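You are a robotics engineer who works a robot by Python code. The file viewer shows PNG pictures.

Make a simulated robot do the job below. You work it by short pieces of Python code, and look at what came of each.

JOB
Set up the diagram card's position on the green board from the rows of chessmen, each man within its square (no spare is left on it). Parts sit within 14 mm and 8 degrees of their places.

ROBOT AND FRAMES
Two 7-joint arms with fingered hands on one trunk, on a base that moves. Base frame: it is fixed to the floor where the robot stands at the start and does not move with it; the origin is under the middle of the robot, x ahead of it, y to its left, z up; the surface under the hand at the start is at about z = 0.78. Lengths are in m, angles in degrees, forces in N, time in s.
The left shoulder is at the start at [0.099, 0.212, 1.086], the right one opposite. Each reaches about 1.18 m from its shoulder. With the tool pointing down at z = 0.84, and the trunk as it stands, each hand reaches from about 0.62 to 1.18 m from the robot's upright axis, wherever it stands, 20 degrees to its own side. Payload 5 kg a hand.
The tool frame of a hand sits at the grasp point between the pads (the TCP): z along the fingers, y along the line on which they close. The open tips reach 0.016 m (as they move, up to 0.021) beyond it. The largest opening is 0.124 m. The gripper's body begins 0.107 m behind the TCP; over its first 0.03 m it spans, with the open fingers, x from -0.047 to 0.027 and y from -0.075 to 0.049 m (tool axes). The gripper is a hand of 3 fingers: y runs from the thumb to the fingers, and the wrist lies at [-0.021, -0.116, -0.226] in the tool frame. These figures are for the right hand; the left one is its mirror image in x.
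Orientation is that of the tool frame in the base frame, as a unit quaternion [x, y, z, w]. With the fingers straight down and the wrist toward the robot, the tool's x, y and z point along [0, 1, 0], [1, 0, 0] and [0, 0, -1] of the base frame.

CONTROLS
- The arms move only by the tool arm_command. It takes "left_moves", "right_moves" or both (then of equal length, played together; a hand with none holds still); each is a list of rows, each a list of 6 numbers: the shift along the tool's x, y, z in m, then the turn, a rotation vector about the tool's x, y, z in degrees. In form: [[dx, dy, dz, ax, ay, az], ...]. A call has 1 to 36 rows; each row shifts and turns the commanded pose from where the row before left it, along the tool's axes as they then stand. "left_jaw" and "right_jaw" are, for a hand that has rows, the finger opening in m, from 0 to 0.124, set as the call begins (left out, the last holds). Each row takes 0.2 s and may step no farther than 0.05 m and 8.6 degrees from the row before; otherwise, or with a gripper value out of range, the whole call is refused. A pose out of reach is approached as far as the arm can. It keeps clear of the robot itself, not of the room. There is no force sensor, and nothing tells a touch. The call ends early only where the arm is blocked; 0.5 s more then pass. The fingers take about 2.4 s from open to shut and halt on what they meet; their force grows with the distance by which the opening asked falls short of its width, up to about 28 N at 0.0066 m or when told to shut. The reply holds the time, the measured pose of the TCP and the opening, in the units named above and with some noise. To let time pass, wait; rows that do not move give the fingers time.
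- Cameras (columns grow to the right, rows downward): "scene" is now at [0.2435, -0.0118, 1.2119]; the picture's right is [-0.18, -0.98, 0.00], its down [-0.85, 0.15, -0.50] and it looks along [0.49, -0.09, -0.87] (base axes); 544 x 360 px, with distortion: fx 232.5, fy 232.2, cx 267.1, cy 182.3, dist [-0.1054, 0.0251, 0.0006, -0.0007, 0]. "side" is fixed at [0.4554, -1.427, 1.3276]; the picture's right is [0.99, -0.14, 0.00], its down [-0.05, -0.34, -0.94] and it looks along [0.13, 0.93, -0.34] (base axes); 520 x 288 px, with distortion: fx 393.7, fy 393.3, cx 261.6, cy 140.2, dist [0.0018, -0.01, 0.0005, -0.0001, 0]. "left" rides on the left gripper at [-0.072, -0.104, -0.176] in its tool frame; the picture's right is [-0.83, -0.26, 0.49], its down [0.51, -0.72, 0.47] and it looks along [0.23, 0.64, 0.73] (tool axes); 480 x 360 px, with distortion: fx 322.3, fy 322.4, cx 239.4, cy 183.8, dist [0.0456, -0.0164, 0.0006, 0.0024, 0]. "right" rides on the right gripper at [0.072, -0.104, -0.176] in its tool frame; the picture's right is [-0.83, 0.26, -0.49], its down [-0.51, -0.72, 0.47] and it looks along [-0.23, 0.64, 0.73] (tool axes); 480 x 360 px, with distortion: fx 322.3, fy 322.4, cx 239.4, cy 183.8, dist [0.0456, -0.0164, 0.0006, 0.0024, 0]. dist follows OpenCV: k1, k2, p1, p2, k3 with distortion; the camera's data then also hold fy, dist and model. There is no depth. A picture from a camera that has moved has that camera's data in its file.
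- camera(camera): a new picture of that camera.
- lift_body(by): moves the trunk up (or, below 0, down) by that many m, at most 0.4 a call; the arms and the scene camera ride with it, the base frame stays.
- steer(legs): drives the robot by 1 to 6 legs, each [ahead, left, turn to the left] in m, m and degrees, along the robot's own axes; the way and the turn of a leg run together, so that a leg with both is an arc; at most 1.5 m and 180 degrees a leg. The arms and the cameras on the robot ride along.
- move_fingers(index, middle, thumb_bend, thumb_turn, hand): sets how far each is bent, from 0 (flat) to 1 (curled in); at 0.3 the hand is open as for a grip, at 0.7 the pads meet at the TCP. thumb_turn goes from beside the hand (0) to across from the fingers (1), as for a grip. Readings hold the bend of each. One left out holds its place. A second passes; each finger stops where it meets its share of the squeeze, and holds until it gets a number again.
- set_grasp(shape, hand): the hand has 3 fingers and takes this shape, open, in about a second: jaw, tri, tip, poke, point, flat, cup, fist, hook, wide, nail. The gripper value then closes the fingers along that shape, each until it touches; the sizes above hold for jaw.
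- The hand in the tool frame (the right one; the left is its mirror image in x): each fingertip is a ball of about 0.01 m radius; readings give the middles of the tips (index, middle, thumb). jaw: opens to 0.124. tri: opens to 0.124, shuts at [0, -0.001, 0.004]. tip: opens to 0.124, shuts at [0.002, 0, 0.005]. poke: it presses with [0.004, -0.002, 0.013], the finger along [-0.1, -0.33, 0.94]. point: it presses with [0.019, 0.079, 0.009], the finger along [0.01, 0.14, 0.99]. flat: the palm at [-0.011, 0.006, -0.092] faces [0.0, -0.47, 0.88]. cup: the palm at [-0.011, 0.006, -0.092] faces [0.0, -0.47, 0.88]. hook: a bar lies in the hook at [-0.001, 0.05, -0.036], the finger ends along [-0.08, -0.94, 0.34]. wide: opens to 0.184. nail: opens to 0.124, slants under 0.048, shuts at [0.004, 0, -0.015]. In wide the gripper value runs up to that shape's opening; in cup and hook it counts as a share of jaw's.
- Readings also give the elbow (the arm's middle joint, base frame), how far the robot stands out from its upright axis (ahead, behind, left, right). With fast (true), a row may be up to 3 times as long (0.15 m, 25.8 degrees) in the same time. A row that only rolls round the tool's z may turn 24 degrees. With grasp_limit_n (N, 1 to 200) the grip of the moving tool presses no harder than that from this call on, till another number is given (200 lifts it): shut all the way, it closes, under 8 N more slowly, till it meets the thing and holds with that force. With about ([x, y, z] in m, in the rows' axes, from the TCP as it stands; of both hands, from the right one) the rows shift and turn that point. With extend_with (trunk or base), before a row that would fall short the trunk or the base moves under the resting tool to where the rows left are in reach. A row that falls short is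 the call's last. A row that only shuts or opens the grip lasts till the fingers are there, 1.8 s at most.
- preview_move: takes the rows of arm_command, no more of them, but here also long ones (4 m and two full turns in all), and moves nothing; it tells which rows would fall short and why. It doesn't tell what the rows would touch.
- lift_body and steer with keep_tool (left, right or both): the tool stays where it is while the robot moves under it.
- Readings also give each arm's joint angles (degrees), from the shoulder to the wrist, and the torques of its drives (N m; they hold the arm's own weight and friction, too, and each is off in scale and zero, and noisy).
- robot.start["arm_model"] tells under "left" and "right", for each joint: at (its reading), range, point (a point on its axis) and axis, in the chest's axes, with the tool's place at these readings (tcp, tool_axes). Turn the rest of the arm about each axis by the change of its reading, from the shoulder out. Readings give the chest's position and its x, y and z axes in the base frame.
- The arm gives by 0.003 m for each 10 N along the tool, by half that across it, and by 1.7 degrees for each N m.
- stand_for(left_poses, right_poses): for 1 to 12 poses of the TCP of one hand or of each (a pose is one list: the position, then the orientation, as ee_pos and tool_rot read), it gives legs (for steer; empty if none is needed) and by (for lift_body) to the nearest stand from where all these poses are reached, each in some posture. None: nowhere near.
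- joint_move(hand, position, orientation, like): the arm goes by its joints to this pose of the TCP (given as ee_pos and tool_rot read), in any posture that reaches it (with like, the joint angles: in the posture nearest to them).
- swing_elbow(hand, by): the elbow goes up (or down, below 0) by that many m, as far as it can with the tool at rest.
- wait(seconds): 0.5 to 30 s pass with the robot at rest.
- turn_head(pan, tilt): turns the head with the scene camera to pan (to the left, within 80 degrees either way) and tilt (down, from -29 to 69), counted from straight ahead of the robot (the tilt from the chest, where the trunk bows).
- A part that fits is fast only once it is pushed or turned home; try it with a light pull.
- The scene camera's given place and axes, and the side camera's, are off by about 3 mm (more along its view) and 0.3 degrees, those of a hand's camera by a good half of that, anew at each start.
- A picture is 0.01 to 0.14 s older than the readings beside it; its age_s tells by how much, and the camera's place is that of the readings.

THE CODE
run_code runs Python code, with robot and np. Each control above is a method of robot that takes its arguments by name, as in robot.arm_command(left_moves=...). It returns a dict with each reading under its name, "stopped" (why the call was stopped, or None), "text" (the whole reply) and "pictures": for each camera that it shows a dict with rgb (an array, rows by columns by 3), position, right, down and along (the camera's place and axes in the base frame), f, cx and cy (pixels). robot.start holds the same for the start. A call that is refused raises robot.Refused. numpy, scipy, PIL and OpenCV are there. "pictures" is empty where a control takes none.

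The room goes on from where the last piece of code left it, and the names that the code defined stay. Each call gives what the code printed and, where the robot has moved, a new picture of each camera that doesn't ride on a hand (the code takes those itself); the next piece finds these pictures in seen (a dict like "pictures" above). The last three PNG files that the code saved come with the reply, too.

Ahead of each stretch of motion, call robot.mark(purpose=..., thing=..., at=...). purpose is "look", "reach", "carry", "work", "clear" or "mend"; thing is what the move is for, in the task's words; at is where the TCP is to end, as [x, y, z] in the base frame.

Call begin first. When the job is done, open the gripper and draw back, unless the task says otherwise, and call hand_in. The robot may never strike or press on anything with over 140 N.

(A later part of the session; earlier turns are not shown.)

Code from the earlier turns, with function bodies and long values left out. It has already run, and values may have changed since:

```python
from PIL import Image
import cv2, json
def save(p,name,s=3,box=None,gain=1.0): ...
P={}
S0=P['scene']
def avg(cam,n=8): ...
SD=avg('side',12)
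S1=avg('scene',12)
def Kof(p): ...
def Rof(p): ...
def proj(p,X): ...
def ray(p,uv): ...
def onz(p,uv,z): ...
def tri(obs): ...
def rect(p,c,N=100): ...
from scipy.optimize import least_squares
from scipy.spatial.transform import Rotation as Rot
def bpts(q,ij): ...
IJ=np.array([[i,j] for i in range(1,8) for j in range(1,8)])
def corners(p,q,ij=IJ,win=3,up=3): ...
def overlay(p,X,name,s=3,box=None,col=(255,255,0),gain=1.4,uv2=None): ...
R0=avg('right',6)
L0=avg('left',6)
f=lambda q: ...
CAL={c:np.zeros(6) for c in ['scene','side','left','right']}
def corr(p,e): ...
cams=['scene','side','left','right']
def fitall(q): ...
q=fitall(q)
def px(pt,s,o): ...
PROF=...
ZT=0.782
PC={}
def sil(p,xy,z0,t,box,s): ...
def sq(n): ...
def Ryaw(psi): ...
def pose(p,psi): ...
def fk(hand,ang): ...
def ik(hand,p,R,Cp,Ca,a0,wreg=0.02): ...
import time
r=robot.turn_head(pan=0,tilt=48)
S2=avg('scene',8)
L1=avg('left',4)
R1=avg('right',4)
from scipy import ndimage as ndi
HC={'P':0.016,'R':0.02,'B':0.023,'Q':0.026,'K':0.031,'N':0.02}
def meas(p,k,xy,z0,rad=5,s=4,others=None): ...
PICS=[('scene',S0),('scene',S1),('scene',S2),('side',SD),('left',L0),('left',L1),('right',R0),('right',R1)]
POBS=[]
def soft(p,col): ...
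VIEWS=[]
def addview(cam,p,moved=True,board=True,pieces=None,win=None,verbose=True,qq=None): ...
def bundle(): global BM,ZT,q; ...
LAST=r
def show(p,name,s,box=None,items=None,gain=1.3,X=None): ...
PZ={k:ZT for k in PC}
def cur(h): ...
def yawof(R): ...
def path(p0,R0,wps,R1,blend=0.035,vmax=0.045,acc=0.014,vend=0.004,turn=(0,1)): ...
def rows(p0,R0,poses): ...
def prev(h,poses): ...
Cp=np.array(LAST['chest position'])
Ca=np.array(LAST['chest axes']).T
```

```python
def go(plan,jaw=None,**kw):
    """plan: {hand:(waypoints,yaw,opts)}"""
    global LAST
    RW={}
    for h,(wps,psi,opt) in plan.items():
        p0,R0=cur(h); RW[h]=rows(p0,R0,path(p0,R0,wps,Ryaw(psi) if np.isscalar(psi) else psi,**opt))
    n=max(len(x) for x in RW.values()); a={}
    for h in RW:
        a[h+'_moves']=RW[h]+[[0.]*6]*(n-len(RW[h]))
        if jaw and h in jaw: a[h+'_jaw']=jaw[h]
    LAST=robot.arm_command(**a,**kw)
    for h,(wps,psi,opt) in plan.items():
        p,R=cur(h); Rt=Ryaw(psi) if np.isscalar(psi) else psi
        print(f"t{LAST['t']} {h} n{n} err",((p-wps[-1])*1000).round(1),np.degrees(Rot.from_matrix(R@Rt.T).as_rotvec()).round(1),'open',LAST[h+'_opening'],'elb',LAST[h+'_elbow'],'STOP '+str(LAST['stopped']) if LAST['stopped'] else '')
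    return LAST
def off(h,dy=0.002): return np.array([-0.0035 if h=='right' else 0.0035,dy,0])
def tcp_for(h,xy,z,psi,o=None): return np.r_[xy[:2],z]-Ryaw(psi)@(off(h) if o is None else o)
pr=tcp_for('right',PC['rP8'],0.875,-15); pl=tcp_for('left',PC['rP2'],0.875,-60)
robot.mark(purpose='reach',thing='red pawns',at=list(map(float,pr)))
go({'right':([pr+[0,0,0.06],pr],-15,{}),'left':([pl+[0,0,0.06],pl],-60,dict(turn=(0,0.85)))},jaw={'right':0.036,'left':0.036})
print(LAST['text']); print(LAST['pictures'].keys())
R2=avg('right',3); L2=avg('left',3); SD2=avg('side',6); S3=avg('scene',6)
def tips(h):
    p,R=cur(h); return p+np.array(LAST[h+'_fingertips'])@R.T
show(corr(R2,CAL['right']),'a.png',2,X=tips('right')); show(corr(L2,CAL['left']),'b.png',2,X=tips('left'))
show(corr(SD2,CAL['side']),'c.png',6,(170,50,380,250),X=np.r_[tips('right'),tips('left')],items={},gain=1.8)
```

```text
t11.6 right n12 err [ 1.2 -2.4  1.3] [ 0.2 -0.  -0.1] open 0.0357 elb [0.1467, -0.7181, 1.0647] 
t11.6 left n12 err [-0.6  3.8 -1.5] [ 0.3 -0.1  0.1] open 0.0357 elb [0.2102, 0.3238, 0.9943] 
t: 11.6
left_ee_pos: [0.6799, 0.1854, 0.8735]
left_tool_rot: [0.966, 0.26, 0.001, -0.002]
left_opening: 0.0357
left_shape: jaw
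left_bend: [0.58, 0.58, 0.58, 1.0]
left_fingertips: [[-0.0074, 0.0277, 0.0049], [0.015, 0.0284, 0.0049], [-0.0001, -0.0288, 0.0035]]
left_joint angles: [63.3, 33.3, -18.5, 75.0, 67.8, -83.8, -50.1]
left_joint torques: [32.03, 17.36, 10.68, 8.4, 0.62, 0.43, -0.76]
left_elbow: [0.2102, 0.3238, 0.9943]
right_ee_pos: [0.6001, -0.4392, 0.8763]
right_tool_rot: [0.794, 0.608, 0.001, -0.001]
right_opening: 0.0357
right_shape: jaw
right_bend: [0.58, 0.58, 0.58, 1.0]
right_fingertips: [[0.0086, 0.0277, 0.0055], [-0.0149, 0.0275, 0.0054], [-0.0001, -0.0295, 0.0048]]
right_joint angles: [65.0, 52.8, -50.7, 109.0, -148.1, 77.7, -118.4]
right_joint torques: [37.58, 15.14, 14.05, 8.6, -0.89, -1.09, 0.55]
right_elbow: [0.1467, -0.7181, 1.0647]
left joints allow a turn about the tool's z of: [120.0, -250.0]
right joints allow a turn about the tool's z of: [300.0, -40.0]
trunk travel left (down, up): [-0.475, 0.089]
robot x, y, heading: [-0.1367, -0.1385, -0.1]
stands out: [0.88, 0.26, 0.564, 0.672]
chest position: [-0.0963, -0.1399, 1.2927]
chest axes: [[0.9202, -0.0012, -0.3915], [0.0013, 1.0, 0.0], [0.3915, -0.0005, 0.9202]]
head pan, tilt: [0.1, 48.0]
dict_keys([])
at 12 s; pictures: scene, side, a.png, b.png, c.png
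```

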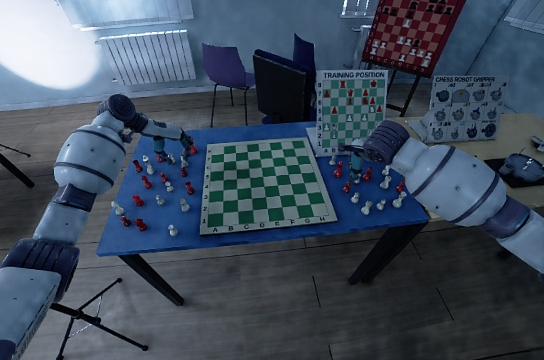

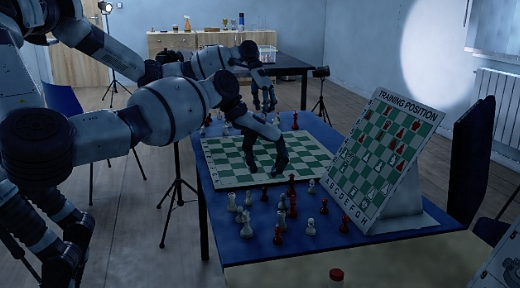

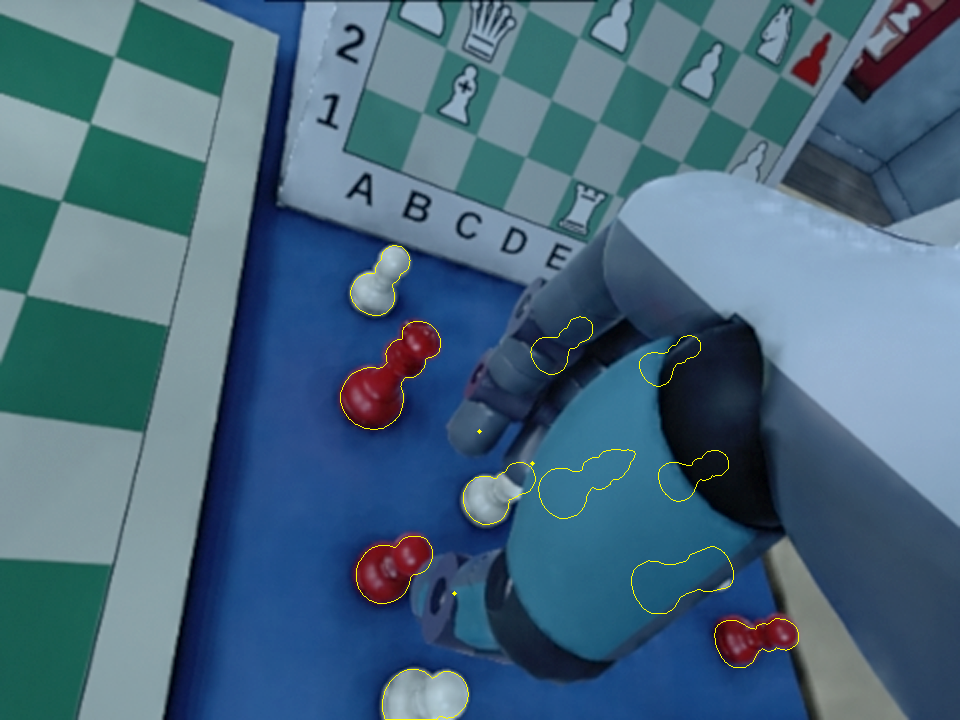

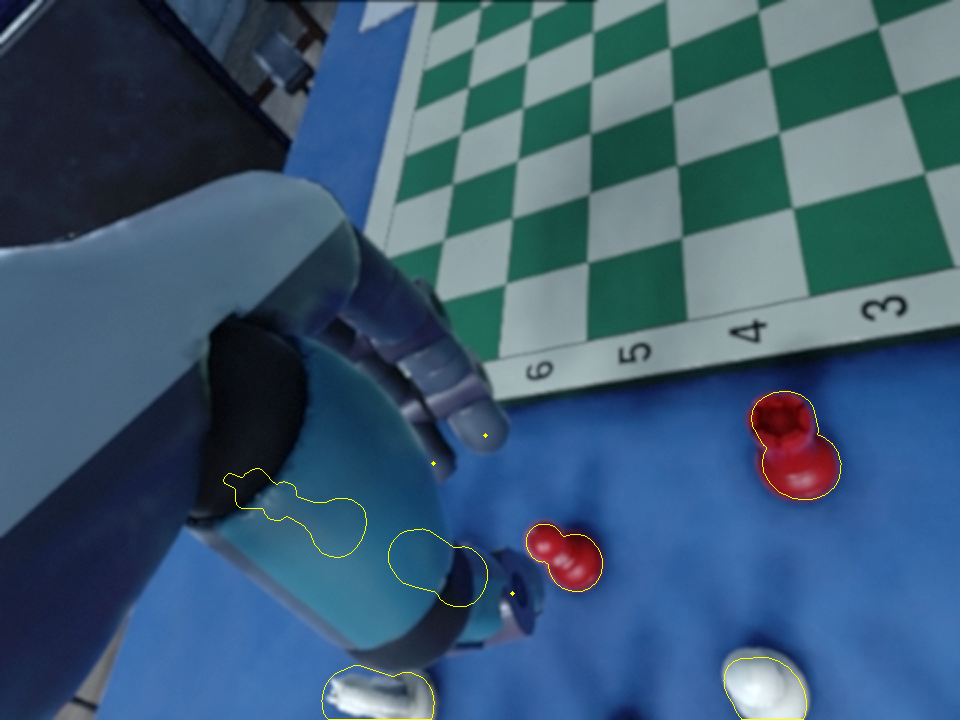

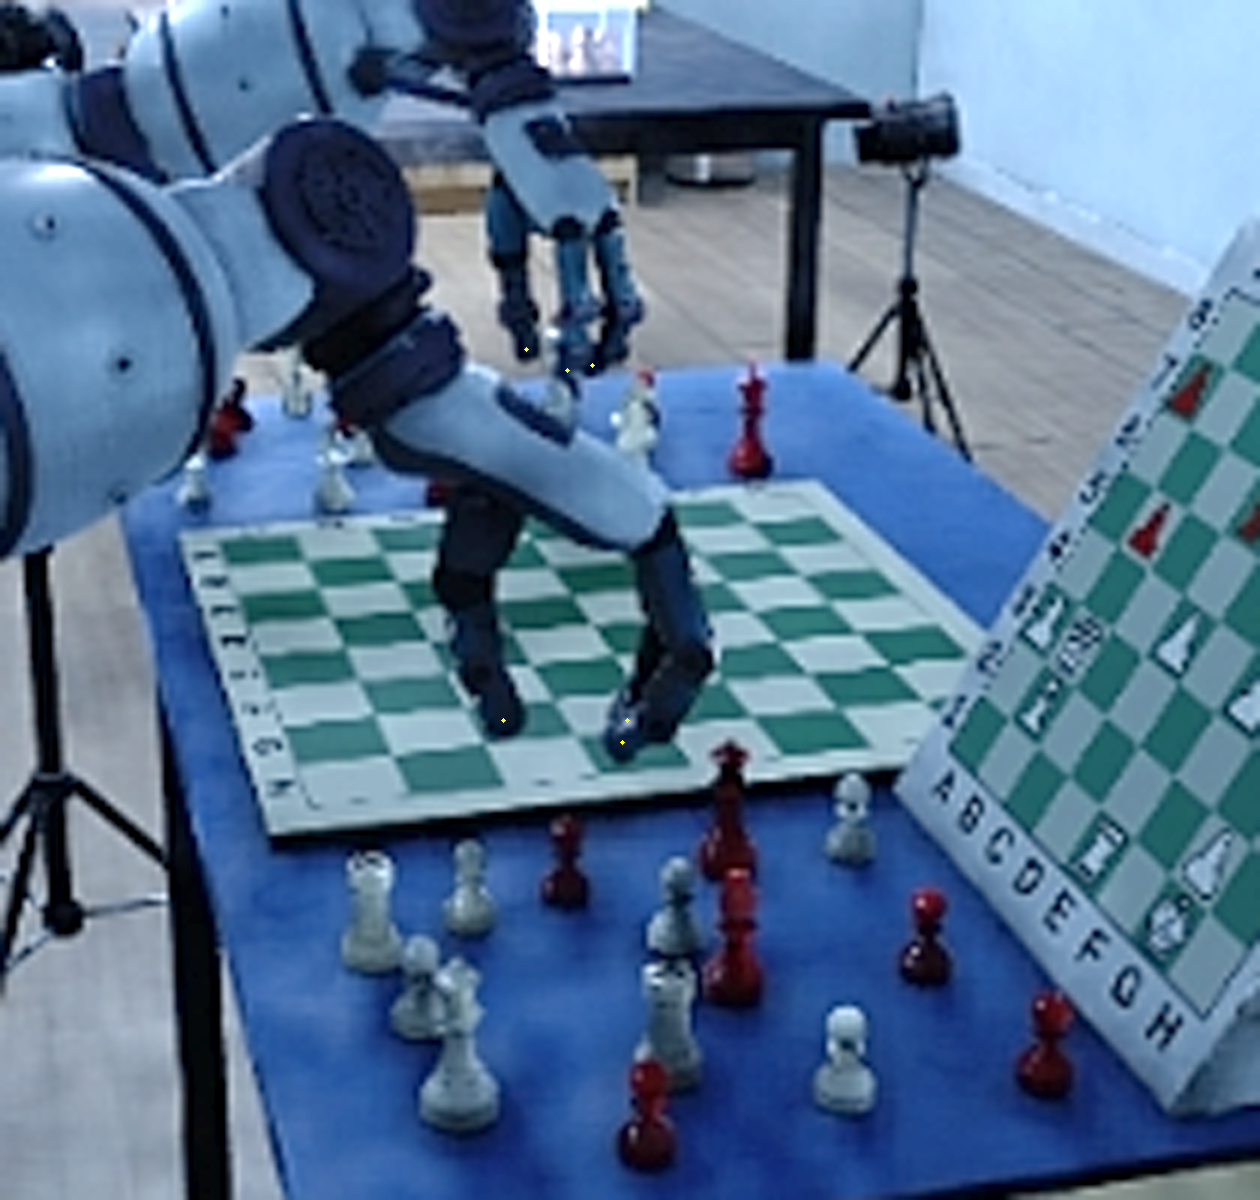

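```python
addview('right',R2,pieces=['wP4','rQ','rP8','rP7']); addview('left',L2,pieces=['rP2','rR2','wP1'])
bundle(); ZB=q[2]; PZ={k:ZT for k in PC}
r=robot.camera(camera='side'); print({k:r[k] for k in r if 'ee_pos' in k})
def handsph(h,w=0.036):
    sx=1 if h=='right' else -1; y=w/2+0.01; S=[]
    def chain(P,rad):
        for a,b,ra,rb in zip(P[:-1],P[1:],rad[:-1],rad[1:]):
            for t in np.linspace(0,1,5): S.append([*(np.array(a)*(1-t)+np.array(b)*t),ra*(1-t)+rb*t])
    for x0,x1 in [(0.0085,0.016),(-0.015,-0.018)]:
        chain([[sx*x0,y,0.005],[sx*(x0*.7+x1*.3),y+0.015,-0.005],[sx*x1,y+0.033,-0.036],[sx*x1,0.045,-0.1]],[0.01,0.012,0.013,0.013])
    chain([[0,-y,0.004],[0,-y-0.011,-0.018],[0,-y-0.019,-0.065]],[0.011,0.015,0.017])
    return np.array(S)
def piecepts(k):
    pr=np.array(PROF[k[1]])/1000; hs=np.linspace(0,pr[-1,0],25); rr=np.interp(hs,pr[:,0],pr[:,1])
    return hs,rr+(0.003 if k[1]=='N' else 0)
GH={'P':0.0285,'R':0.036,'B':0.039,'Q':0.053,'K':0.059,'N':0.036}
def clearance(h,xy,z0,t,psi,others,w=0.036):
    S=handsph(h,w); X=tcp_for(h,xy,z0+GH[t]+0.005,psi)+S[:,:3]@Ryaw(psi).T; best=(1,None)
    for k,(c,zz) in others.items():
        if np.linalg.norm(c-xy[:2])>0.14: continue
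        hs,rr=piecepts(k); dh=np.maximum(np.linalg.norm(X[:,:2]-c,axis=1)[:,None]-rr,0); dz=np.maximum(X[:,2:3]-(zz+hs),0)
        d=(np.hypot(dh,dz)-S[:,3:4]).min()
        if d<best[0]: best=(d,k)
    return best
SEQ=[('right','rP8','h5'),('left','rP2','b5'),('right','wP7','h3'),('left','rP3','a7'),('right','wP6','f4'),('left','wP1','d4'),('right','rP5','f7'),('left','wP2','a3'),('right','wP8','g2'),('right','rP7','g6'),
('left','rR2','c8'),('right','wR2','e1'),('left','rN1','f6'),('left','wN2','g5'),('right','rB2','d6'),('left','wB1','b2'),('right','rQ','d7'),('left','rK','g8'),('right','wQ','b3'),('left','wK','g1')]
def plan(SEQ):
    W={k:(PC[k].copy(),PZ[k]) for k in PC}; ps=[-90,-75,-60,-45,-30,-15,0,15]
    print(' '*22,ps)
    for h,k,n in SEQ:
        xy,z0=W.pop(k)
        a=[clearance(h,xy,z0,k[1],p,W) for p in ps]; b=[clearance(h,sq(n),ZB,k[1],p,W) for p in ps]
        print(f'{h:5} {k:3} {n} pick ',[min(int(x[0]*1000),99) for x in a],'place',[min(int(x[0]*1000),99) for x in b])
        W[k]=(sq(n)[:2],ZB)
plan(SEQ)
```

```text
right corners 4 [-0.05  0.35]
left corners 26 [ 0.16 -0.42]
board [ 0.6614 -0.1303  0.7917  0.1093  0.05  ] [0.0008 0.0007 0.0014 0.0014 0.0001] ZT 0.7803 0.0014 odo [-0.      0.0012  0.0001] rms 0.38
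scene [ 1.8  1.4 -3.1] [ 0.4  -0.27 -0.3 ]
side [-1.4  1.2  1. ] [ 0.05 -0.04  0.21]
left [-0.8  0.4 -0.1] [0.13 0.03 0.11]
right [1.7 0.7 1.5] [0.02 0.01 0.08]
rB1[-0.4 -0.3] rB2[ 0.2 -1.4] rK[ 0.2 -0.5] rP1[-0.1 -0.4] rP2[-0.2 -0.5] rP3[-0.2 -0.4] rP4[-0.1 -0.4] rP5[ 0.2 -1.2] rP6[ 0.4 -1.4] rP7[ 1.2 -2.2] rP8[ 0.3 -0.6] rQ[ 0.1 -0.8] rR1[ 0.2 -0.2] rR2[0.7 0. ] wB1[-0.  -0.6] wK[ 0.2 -0.4] wP1[-0.4 -0.5] wP2[ 0.  -0.5] wP3[-0.2 -0.6] wP4[ 0.4 -1.1] wP5[ 0.3 -1.5] wP6[ 0.2 -1.3] wP7[-0.  -1.2] wP8[ 0.2 -1.3] wQ[ 0.2 -1.5] wR1[ 0.2 -1.5] wR2[ 0.1 -1.4]
{}
                       [-90, -75, -60, -45, -30, -15, 0, 15]
right rP8 h5 pick  [12, 4, 3, 6, 3, 4, 3, -1] place [46, 48, 56, 57, 64, 74, 84, 93]
left  rP2 b5 pick  [21, 17, 19, 10, 0, -10, -12, -7] place [99, 99, 99, 99, 99, 99, 99, 99]
right wP7 h3 pick  [15, 23, 30, 29, 26, 16, 5, -4] place [58, 54, 57, 45, 35, 30, 33, 32]
left  rP3 a7 pick  [8, 2, 3, 10, 20, 21, 12, 4] place [60, 70, 74, 81, 75, 65, 57, 52]
right wP6 f4 pick  [-12, -5, -12, -9, 1, 11, 18, 15] place [42, 40, 44, 41, 44, 52, 63, 75]
left  wP1 d4 pick  [10, 9, 16, 13, 7, 7, 12, 20] place [32, 32, 31, 37, 47, 59, 70, 61]
right rP5 f7 pick  [23, 26, 23, 27, 37, 31, 26, 26] place [99, 99, 99, 99, 99, 99, 99, 99]
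left  wP2 a3 pick  [8, 11, 19, 28, 37, 39, 43, 36] place [45, 52, 51, 43, 42, 43, 40, 45]
right wP8 g2 pick  [-4, -4, -5, 4, 14, 25, 35, 36] place [21, 11, 6, 9, 7, 7, 15, 25]
right rP7 g6 pick  [-3, 5, 16, 16, 10, 10, 16, 12] place [15, 25, 36, 44, 42, 32, 21, 11]
left  rR2 c8 pick  [32, 35, 37, 27, 19, 13, 14, 20] place [59, 54, 52, 55, 61, 70, 80, 90]
right wR2 e1 pick  [50, 53, 51, 57, 68, 82, 96, 99] place [47, 44, 48, 45, 47, 55, 65, 75]
left  rN1 f6 pick  [20, 14, 12, 16, 19, 15, 20, 13] place [-3, -3, -5, 1, 1, -4, -3, -3]
left  wN2 g5 pick  [1, 10, 18, 13, 5, 8, 4, 6] place [-3, -3, -5, 1, 1, -4, -3, -3]
right rB2 d6 pick  [9, 19, 30, 31, 37, 46, 38, 28] place [28, 27, 28, 35, 44, 49, 41, 38]
left  wB1 b2 pick  [45, 44, 44, 42, 42, 40, 42, 48] place [34, 43, 51, 50, 43, 35, 26, 17]
right rQ  d7 pick  [47, 40, 33, 26, 19, 16, 18, 17] place [26, 33, 32, 25, 17, 9, 2, 0]
left  rK  g8 pick  [56, 50, 46, 46, 50, 56, 65, 73] place [41, 35, 31, 29, 31, 35, 41, 48]
right wQ  b3 pick  [64, 61, 52, 42, 33, 27, 27, 29] place [11, 9, 12, 16, 17, 9, 2, 0]
left  wK  g1 pick  [6, 11, 17, 22, 22, 23, 22, 18] place [38, 31, 25, 20, 16, 15, 16, 16]
at 12 s; pictures: none, as the robot has not moved
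```

```python
import random
cR1=corr(R1,CAL['right']); cSD=corr(SD,CAL['side']); cS2=corr(S2,CAL['scene'])
print('card BL',onz(cR1,[124,148],ZT),'BR',onz(cSD,px((335,962),6,(310,75)),ZT),'TL',tri([(cS2,px((949,212),3,(0,0))),(cSD,px((414,69),6,(310,75)))]))
GOAL={'g1':'wK','b3':'wQ','e1':'wR','b2':'wB','g5':'wN','a3':'wP','d4':'wP','f4':'wP','g2':'wP','h3':'wP','g8':'rK','d7':'rQ','c8':'rR','d6':'rB','f6':'rN','a7':'rP','b5':'rP','f7':'rP','g6':'rP','h5':'rP'}
PS=np.array([-90,-75,-60,-45,-30,-15,0,15]); WO=0.032
LOC={k:(PC[k],ZT,k[:2]) for k in PC}; LOC.update({n:(sq(n)[:2],ZB,t) for n,t in GOAL.items()}); names=list(LOC); ix={n:i for i,n in enumerate(names)}
CM={}
for h in ['left','right']:
    for a,(xy,z0,t) in LOC.items():
        M=np.full((len(PS),len(names)),0.1)
        for b,(c,zz,tb) in LOC.items():
            if b!=a and np.linalg.norm(c-xy)<0.13:
                for i,p in enumerate(PS): M[i,ix[b]]=min(0.1,clearance(h,xy,z0,t[1],p,{tb:(c,zz)},WO)[0])
        CM[h,a]=M
def hand_of(k): return 'left' if PC[k][1]>0 else 'right'
def yawcost(h,loc):
    xy=LOC[loc][0]
    if h=='right': return np.where(PS>0,5,0)+np.abs(PS+20)/60*0.3+np.where((PS<-50)&(xy[1]>-0.2),1,0)
    return np.abs(PS+35)/60*0.3+np.where((PS<-50)&(xy[0]>0.74)&(xy[1]<-0.15),5,0)
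YC={(h,a):yawcost(h,a) for h in ['left','right'] for a in LOC}
DY=np.abs(PS[:,None]-PS[None,:])/60*0.3
def evalseq(seq,verbose=False):
    occ=np.array([n in PC for n in names]); tot=0; out=[]
    for k,n in seq:
        h=hand_of(k); occ[ix[k]]=False
        a=CM[h,k][:,occ].min(1); b=CM[h,n][:,occ].min(1); occ[ix[n]]=True
        ca=np.maximum(0,(0.016-a)/0.005)**2+YC[h,k]; cb=np.maximum(0,(0.016-b)/0.005)**2+YC[h,n]
        T=ca[:,None]+cb[None,:]+DY; i,j=np.unravel_index(T.argmin(),T.shape)
        tot+=T[i,j]+4*np.linalg.norm(LOC[k][0]-LOC[n][0])+(2 if k in('wP3','rN2','rP4','rP6') else 0)
        out.append((h,k,n,int(PS[i]),int(PS[j]),int(a[i]*1000),int(b[j]*1000)))
    for h,k0 in [('right','rP8'),('left','rP2')]:
        if [o[1] for o in out if o[0]==h][0]!=k0: tot+=8
    return out if verbose else tot
def anneal(seq,N=12000,fixed=0):
    c=evalseq(seq); best=(c,list(seq))
    for it in range(N):
        s=list(seq); u=random.random(); i=random.randrange(fixed,len(s))
        if u<0.6: x=s.pop(i); s.insert(random.randrange(fixed,len(s)+1),x)
        else:
            k=random.choice([k for k in PC if k[:2]==s[i][0][:2]]); j=[a for a,_ in s].index(k) if k in [a for a,_ in s] else None
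            if j is not None and j<fixed: continue
            if j is not None: s[j]=(s[i][0],s[j][1])
            s[i]=(k,s[i][1])
        c2=evalseq(s); T=1.0*(1-it/N)**2+0.01
        if c2<c or random.random()<np.exp((c-c2)/T): seq,c=s,c2
        if c<best[0]: best=(c,list(seq))
    return best
t0=time.time(); c,best=anneal([(k,n) for _,k,n in SEQ],20000); print(c,time.time()-t0)
for o in evalseq(best,True): print(o)
```

```text
card BL [[ 0.78470829 -0.35825626  0.78031946]] BR [[ 0.81926074 -0.65064841  0.78031946]] TL (array([ 0.95631804, -0.33822841,  1.07649921]), [array([-0.  ,  0.16]), array([ 0.09, -0.18])])
30.466259345431627 27.59696102142334
('right', 'rP8', 'h5', -90, -75, 12, 49)
('left', 'rP2', 'b5', -60, -60, 19, 100)
('left', 'wP1', 'd4', -45, -45, 14, 84)
('right', 'wP4', 'f4', -30, -30, 19, 45)
('left', 'rR2', 'c8', -30, -30, 20, 100)
('right', 'rB2', 'd6', -15, -15, 19, 50)
('right', 'rQ', 'd7', -30, -30, 53, 17)
('left', 'wN1', 'g5', -30, -15, 20, 17)
('left', 'wP2', 'a3', -30, -30, 39, 43)
('right', 'wP7', 'g2', -15, -15, 16, 53)
('right', 'rP7', 'g6', -45, -45, 17, 14)
('left', 'rN1', 'f6', -30, -15, 20, 17)
('right', 'wR2', 'e1', -15, -15, 23, 56)
('right', 'wP6', 'h3', -15, -15, 43, 17)
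('right', 'rP5', 'f7', -45, -45, 29, 14)
('left', 'rP3', 'a7', -30, -30, 20, 35)
('left', 'wB1', 'b2', -30, -30, 44, 42)
('left', 'rK', 'g8', -30, -30, 35, 32)
('right', 'wQ', 'b3', -30, -30, 34, 17)
('left', 'wK', 'g1', -30, -30, 24, 17)
at 12 s; pictures: none, as the robot has not moved
```

```python
PLAN=evalseq(best,True)
W={k:(PC[k],PZ[k]) for k in PC if k!='rP8'}
print([(p,clearance('right',PC['rP8'],ZT,'P',p,W,0.028)) for p in [-45,-30,-22,-15,-8,0]])
pr=tcp_for('right',PC['rP8'],ZT+GH['P']+0.005,-15)
robot.mark(purpose='reach',thing='red pawn for h5',at=list(map(float,pr)))
go({'right':([pr+[0,0,0.03],pr],-15,dict(vmax=0.025))},jaw={'right':0.028})
def look(h,name='a.png',items=None,side=True,n=2):
    p=corr(avg(h,n),CAL[h]); s=corr(avg('side',4),CAL['side'])
    box=(140,150,320,350) if h=='right' else (160,150,340,350)
    a=show(p,None,4,box,X=tips(h),items=items)
    u=proj(s,cur(h)[0])[0].astype(int); b=show(s,None,10,(u[0]-35,u[1]-40,u[0]+35,u[1]+40),X=tips(h),items=items,gain=1.9)
    Image.fromarray(np.hstack([a,b])).save(name); return p,s
_=look('right'); print(LAST['right_fingertips'])
```

```text
[(-45, (np.float64(0.010233042433349132), 'wP6')), (-30, (np.float64(0.006907357219988936), 'wP6')), (-22, (np.float64(0.008119766297939115), 'wP6')), (-15, (np.float64(0.007241411264476945), 'rQ')), (-8, (np.float64(0.005936525574245238), 'rQ')), (0, (np.float64(0.007397912566092447), 'wP7'))]
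t13.1 right n5 err [-1.1  0.1  0.2] [-0.4  0.1  0. ] open 0.026 elb [0.1396, -0.7087, 1.0471] 
[[0.0077, 0.0236, 0.005], [-0.0148, 0.0239, 0.0052], [-0.0004, -0.0249, 0.0048]]
at 13 s; pictures: scene, side, a.png
```

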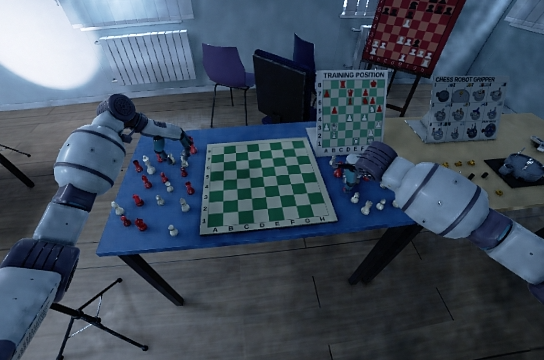

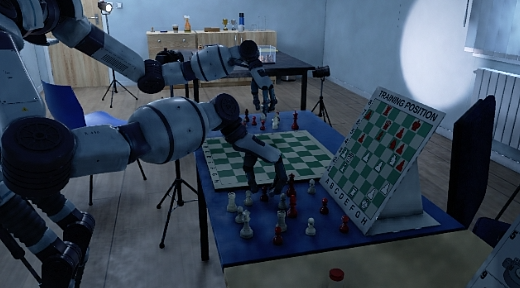

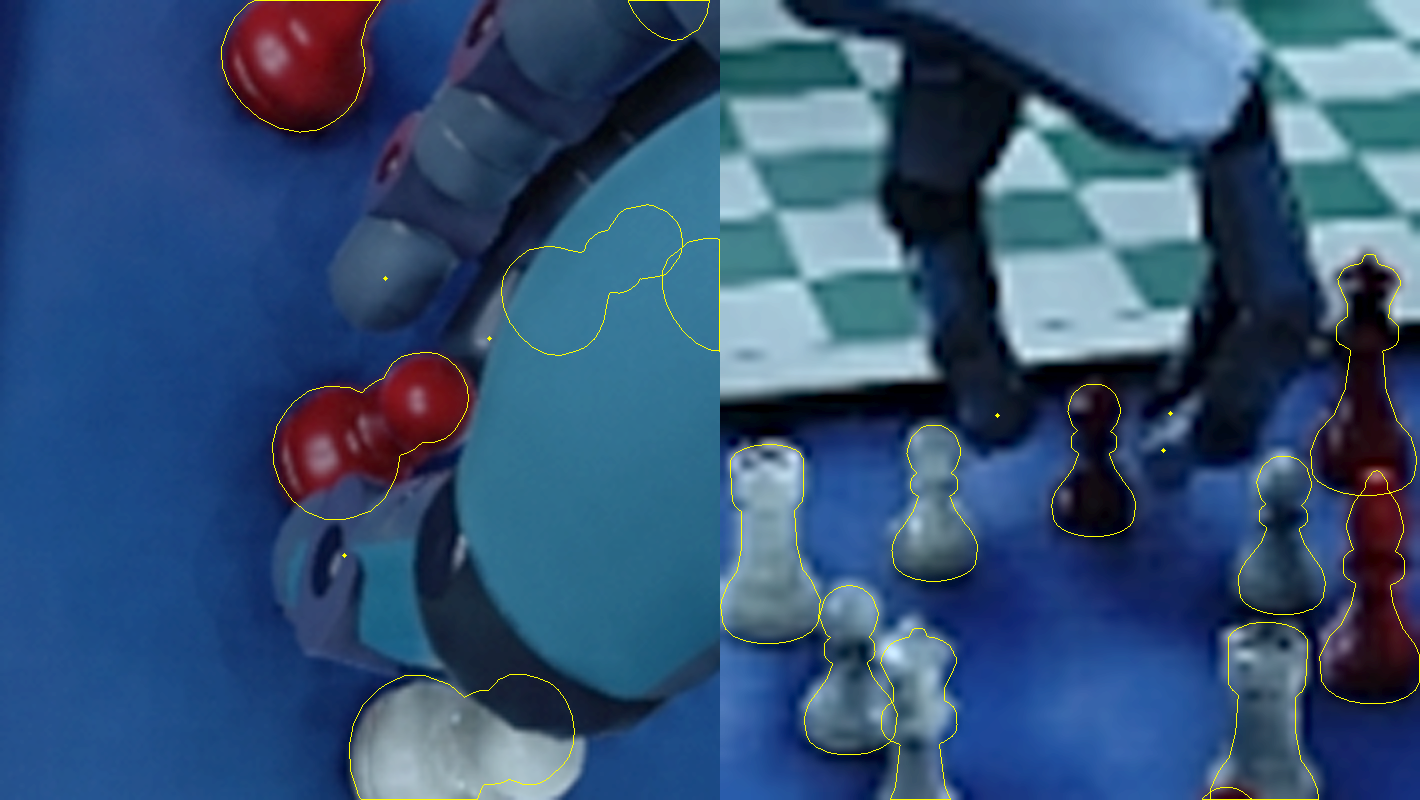

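```python
def jaw(h,w,n=1,**kw):
    global LAST
    LAST=robot.arm_command(**{h+'_moves':[[0.]*6]*n,h+'_jaw':w},**kw)
    print(f"t{LAST['t']} {h} jaw",LAST[h+'_opening'],LAST[h+'_fingertips'],LAST[h+'_ee_pos'],LAST['stopped'] or '')
jaw('right',0.0,grasp_limit_n=6)
_=look('right')
```

```text
t14.5 right jaw 0.0001 [[0.0084, 0.012, 0.0051], [-0.0157, 0.0114, 0.006], [0.0, -0.0118, 0.004]] [0.5981, -0.4371, 0.8142]
at 14 s; pictures: scene, side, a.png
```

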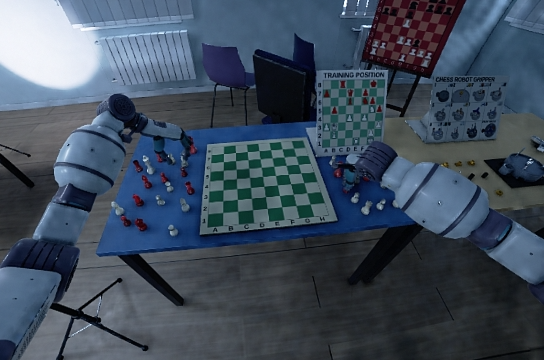

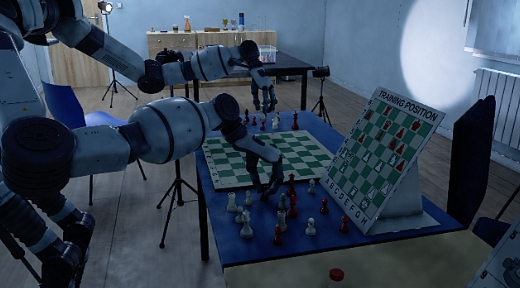

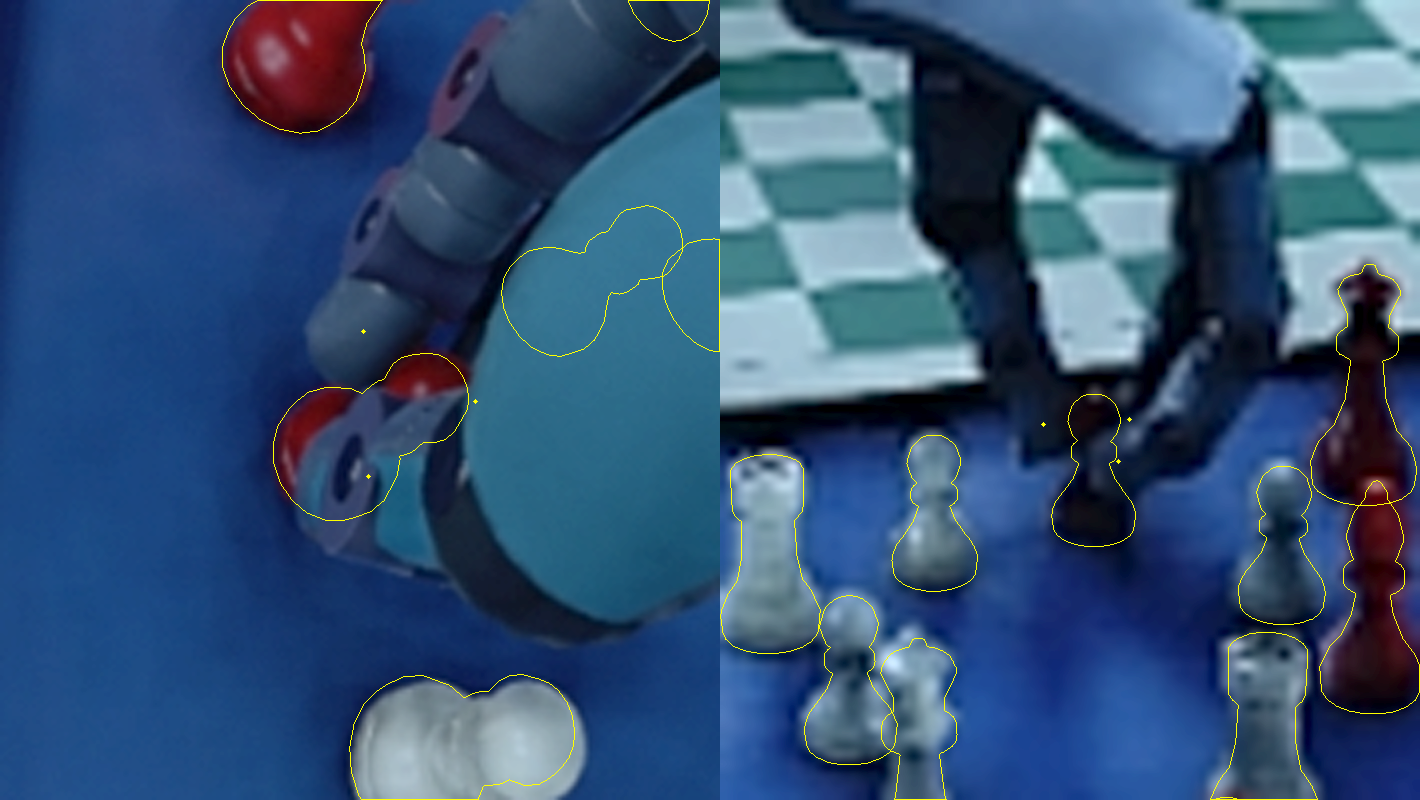

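```python
p0,R0=cur('right'); REL=R0.T@(np.r_[PC['rP8'],ZT]-p0); print('base in tool',REL)
robot.mark(purpose='carry',thing='red pawn to h5',at=list(map(float,sq('h5')+[0,0,0.034])))
go({'right':([p0+[0,0,0.075]],-15,dict(vmax=0.03,acc=0.01))})
p,R=cur('right'); b=p+R@REL
_=look('right',items={'rP8':(b[:2],b[2])}); print(LAST['right_fingertips'])
```

```text
base in tool [-0.00330569  0.00317554  0.03390368]
t16.1 right n6 err [-2.   1.5 -1.9] [ 0.   0.  -0.1] open 0.0 elb [0.1467, -0.7162, 1.0691] 
[[0.0093, 0.0109, 0.005], [-0.0157, 0.0114, 0.006], [0.0004, -0.0111, 0.0033]]
at 16 s; pictures: scene, side, a.png
```

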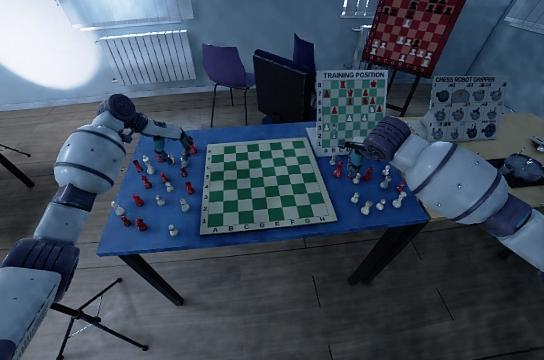

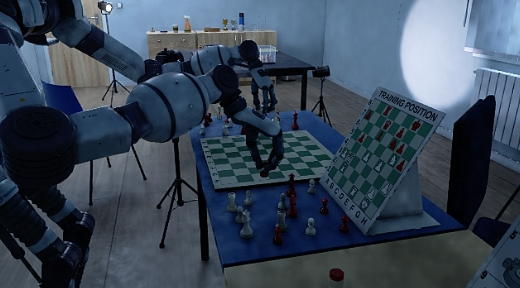

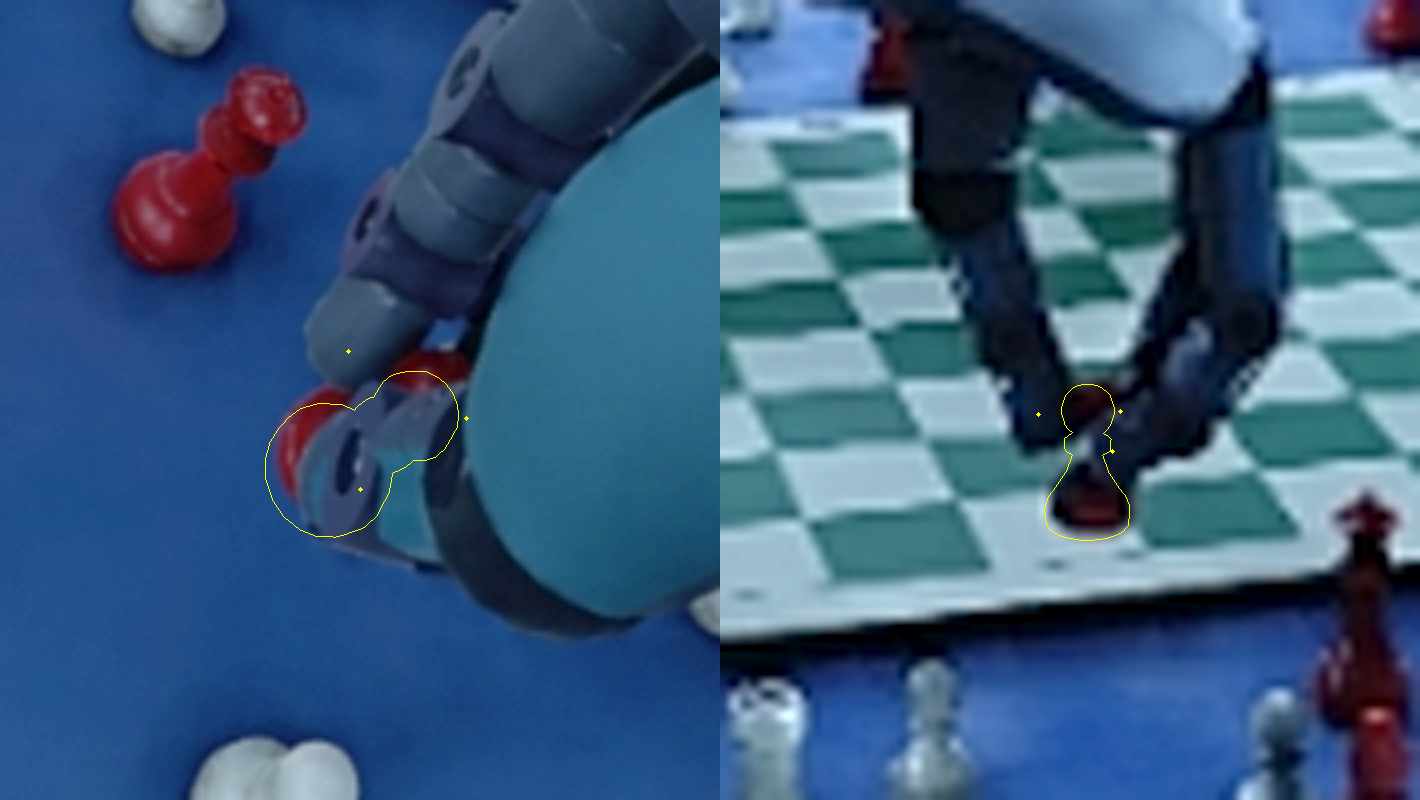

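```python
CT={}
for h,p,stt in [('left',L0,robot.start),('right',R0_ if 'R0_' in globals() else None,robot.start)]: pass
for h in ['left','right']:
    p=P[h]; tp=np.array(robot.start[h+'_ee_pos']); Rt=Rot.from_quat(robot.start[h+'_tool_rot']).as_matrix()
    CT[h]=(Rt.T@(p['position']-tp),Rof(p)@Rt); print(h,CT[h][0].round(4),CT[h][1].round(4).tolist())
mir=np.diag([-1,1,1.])
tr=(CT['right'][0]+mir@CT['left'][0])/2; Rr=(CT['right'][1]+mir@CT['left'][1]@mir)/2
u,s_,vt=np.linalg.svd(Rr); Rr=u@vt
CT={'right':(tr,Rr),'left':(mir@tr,mir@Rr@mir)}
def tcp_of(h,p):
    Rt=Rof(p).T@CT[h][1]; return p['position']-Rt@CT[h][0],Rt
for h in ['left','right']:
    for i in range(4):
        p=robot.camera(camera=h)['pictures'][h]; t,R=tcp_of(h,p); print(h,t.round(4),np.degrees(Rot.from_matrix(R@Ryaw(-15 if h=='right' else -60).T).as_rotvec()).round(2))
    print(LAST[h+'_ee_pos'])
print(pr,pl,p0)
```

```text
left [-0.0718 -0.105  -0.1746] [[-0.8297, -0.2613, 0.4933], [0.5079, -0.72, 0.4729], [0.2316, 0.6429, 0.7301]]
right [ 0.0742 -0.1039 -0.1762] [[-0.8314, 0.2609, -0.4906], [-0.5058, -0.721, 0.4737], [-0.2301, 0.642, 0.7314]]
left [0.6803 0.1841 0.8759] [ 0.3  -0.06  0.18]
left [0.6803 0.1841 0.8759] [ 0.3  -0.06  0.18]
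left [0.6803 0.1841 0.8759] [ 0.3  -0.06  0.18]
left [0.6803 0.1841 0.8759] [ 0.3  -0.06  0.18]
[0.6805, 0.1837, 0.8746]
right [ 0.5982 -0.4357  0.8895] [ 0.12  0.13 -0.14]
right [ 0.5982 -0.4357  0.8895] [ 0.12  0.13 -0.14]
right [ 0.5982 -0.4357  0.8895] [ 0.12  0.13 -0.14]
right [ 0.5982 -0.4357  0.8895] [ 0.12  0.13 -0.14]
[0.5961, -0.4356, 0.8873]
[ 0.5992103  -0.43744619  0.81381946] [0.68051212 0.18156312 0.875     ] [ 0.5981 -0.4371  0.8142]
at 16 s; pictures: none, as the robot has not moved
```

```python
for h,p,tp in [('left',L1,[0.6298,0.2619,1.0259]),('right',R1,[0.5407,-0.4937,1.0794]),('left',robot.camera(camera='left')['pictures']['left'],LAST['left_ee_pos'])]:
    Rt=Rof(p).T@CT[h][1]; print(h,(Rt.T@(p['position']-np.array(tp))).round(4))
print(robot.camera(camera='right').keys()); print(robot.camera(camera='right')['text'])
print(robot.preview_move(right_moves=[[0,0,0,0,0,0]]))
print(tips('right'))
```

```text
left [-0.0725 -0.1059 -0.176 ]
right [ 0.0708 -0.1038 -0.1751]
left [-0.073  -0.1049 -0.1766]
dict_keys(['stopped', 'text', 'taken', 'pictures'])
taken
{'stopped': None, 'text': 'every row is in reach\nright fingertips at the last pose, as now bent (base frame): [[0.612, -0.43, 0.883], [0.606, -0.454, 0.882], [0.588, -0.433, 0.884]]', 'every row is in reach': '', 'right fingertips at the last pose, as now bent (base frame)': [[0.612, -0.43, 0.883], [0.606, -0.454, 0.882], [0.588, -0.433, 0.884]], 'pictures': {}}
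[[ 0.60904788 -0.42946384  0.8823    ]
 [ 0.60301193 -0.4537294   0.8813    ]
 [ 0.58548828 -0.43231956  0.884     ]]
at 16 s; pictures: scene, side
```

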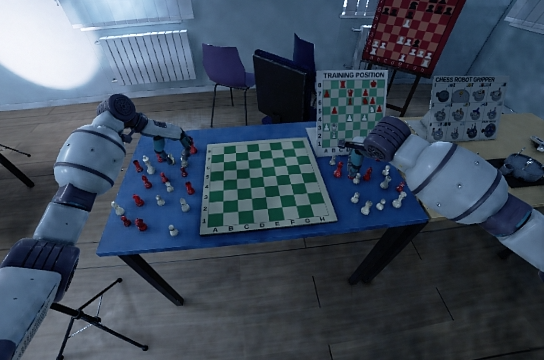

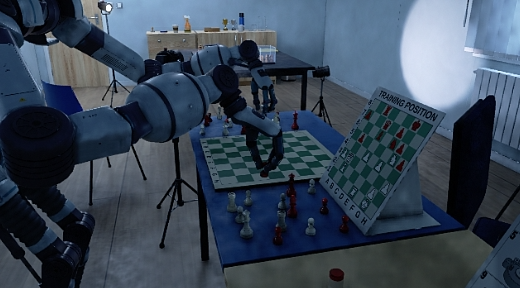

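```python
CT={'right':(np.array([0.072,-0.104,-0.176]),Rr),'left':(np.array([-0.072,-0.104,-0.176]),mir@Rr@mir)}
CMD={}
def campose(h): return tcp_of(h,robot.camera(camera=h)['pictures'][h])
for h,psi in [('right',-15),('left',-60)]:
    t=np.array(robot.preview_move(**{h+'_moves':[[0]*6]})[h+' fingertips at the last pose, as now bent (base frame)'])
    pc,Rc=campose(h); pp=t.mean(0)-Ryaw(psi)@np.mean(LAST[h+'_fingertips'],0); print(h,pp.round(4),pc.round(4),LAST[h+'_ee_pos'])
    CMD[h]=((pp+pc)/2,Ryaw(psi))
def cur(h): return CMD[h][0].copy(),CMD[h][1].copy()
def go(plan,jaw=None,**kw):
    global LAST
    RW={}
    for h,(wps,psi,opt) in plan.items():
        p0,R0=cur(h); RW[h]=rows(p0,R0,path(p0,R0,wps,Ryaw(psi) if np.isscalar(psi) else psi,**opt))
    n=max(len(x) for x in RW.values()); a={}
    for h in RW:
        a[h+'_moves']=RW[h]+[[0.]*6]*(n-len(RW[h]))
        if jaw and h in jaw: a[h+'_jaw']=jaw[h]
    LAST=robot.arm_command(**a,**kw); bad=bool(LAST['stopped'])
    for h,(wps,psi,opt) in plan.items():
        Rt=Ryaw(psi) if np.isscalar(psi) else psi; T=np.array(wps[-1],float)
        p1=np.array(LAST[h+'_ee_pos']); R1=Rot.from_quat(LAST[h+'_tool_rot']).as_matrix(); p2,R2=campose(h)
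        e=0.35*p1+0.65*p2-T; er=(Rot.from_matrix(R1@Rt.T).as_rotvec()+Rot.from_matrix(R2@Rt.T).as_rotvec())/2
        big=np.linalg.norm(e)>0.005 or np.linalg.norm(er)>0.03; g=1 if (big or bad) else 0.4; bad=bad or big
        CMD[h]=(T+g*e,Rot.from_rotvec(er*(1 if g==1 else 0.25)).as_matrix()@Rt)
        print(f"t{LAST['t']} {h} n{n} err",((p1-T)*1000).round(1),((p2-T)*1000).round(1),np.degrees(er).round(1),'open',LAST[h+'_opening'],'elb',np.round(LAST[h+'_elbow'],2))
    if bad: print(LAST['text']); raise RuntimeError('move fell short or stopped: '+str(LAST['stopped']))
    return LAST
def tips(h):
    p,R=campose(h); return p+np.array(LAST[h+'_fingertips'])@R.T
REL=np.array([-0.0035,0.003,0.0335])
pt=sq('h5')-Ryaw(-15)@REL+[0,0,0.0005]
robot.mark(purpose='carry',thing='red pawn to h5',at=list(map(float,pt)))
go({'right':([pt+[0,0,0.06],pt],-15,dict(vmax=0.04,vend=0.003))})
_=look('right',items={'rP8':(sq('h5')[:2],ZB)}); print(LAST['right_fingertips'])
```

```text
right [ 0.5989 -0.4361  0.8878] [ 0.598  -0.4346  0.8889] [0.5961, -0.4356, 0.8873]
left [0.681  0.1836 0.8748] [0.6792 0.184  0.8752] [0.6805, 0.1837, 0.8746]
t18.4 right n9 err [ 1.3 -0.6  0.3] [-0.2  0.4  1.4] [ 0.1  0.1 -0.1] open 0.0017 elb [ 0.25 -0.58  1.02]
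[[0.0093, 0.0109, 0.005], [-0.0155, 0.0121, 0.0054], [0.0004, -0.0111, 0.0033]]
at 18 s; pictures: scene, side, a.png
```

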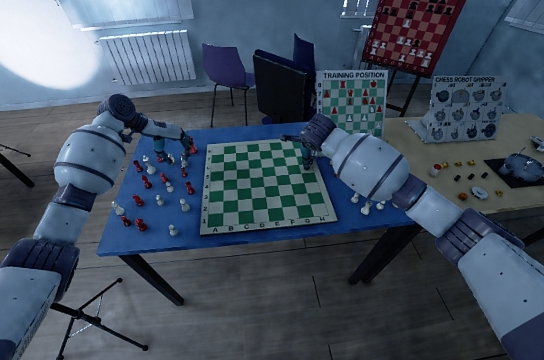

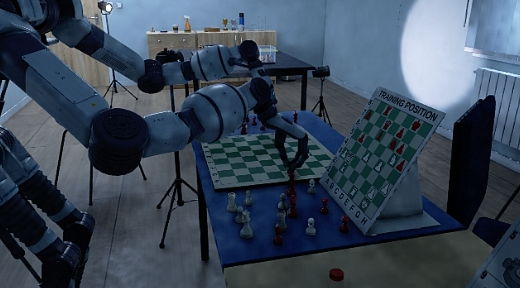

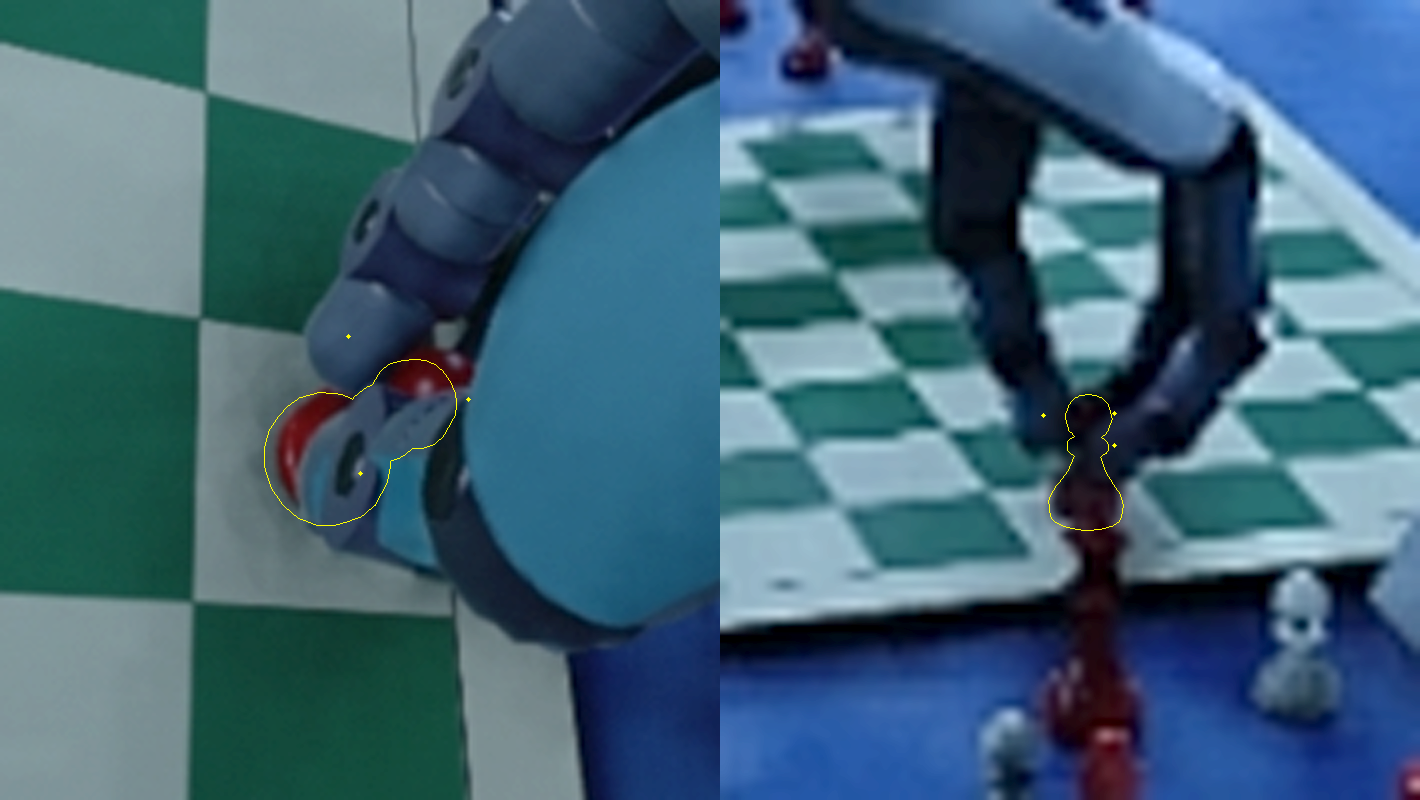

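```python
def boardpose(h,p=None,verbose=True):
    p=p or avg(h,2); v=addview(h,p,verbose=False,win=9); cp=corr(p,CAL[h])
    if len(v['ij'])<3: VIEWS.pop(); print('few corners'); return cp
    f=lambda e:np.r_[(proj(corr(cp,e),bpts(q,v['ij']))-v['c']).ravel()/0.3,e/np.array([.002]*3+[.003]*3)]
    e=least_squares(f,np.zeros(6),x_scale=0.01).x; c2=corr(cp,e)
    t0,_=tcp_of(h,p); Tc=Rof(cp)@(t0-cp['position']); t1=c2['position']+Rof(c2).T@Tc
    if verbose: print('corners',len(v['ij']),'tcp by reading',t0.round(4),'by board',t1.round(4),'rms',np.sqrt(np.mean(f(e)**2)).round(2))
    return c2
c2=boardpose('right'); print(pt)
show(c2,'a.png',2,items={'rP8':(sq('h5')[:2],ZB)},X=bpts(q,IJ))
```

```text
corners 10 tcp by reading [ 0.7031 -0.2971  0.8271] by board [ 0.7041 -0.2969  0.8257] rms 0.34
[ 0.70336272 -0.29751707  0.82565788]
at 18 s; pictures: a.png
```

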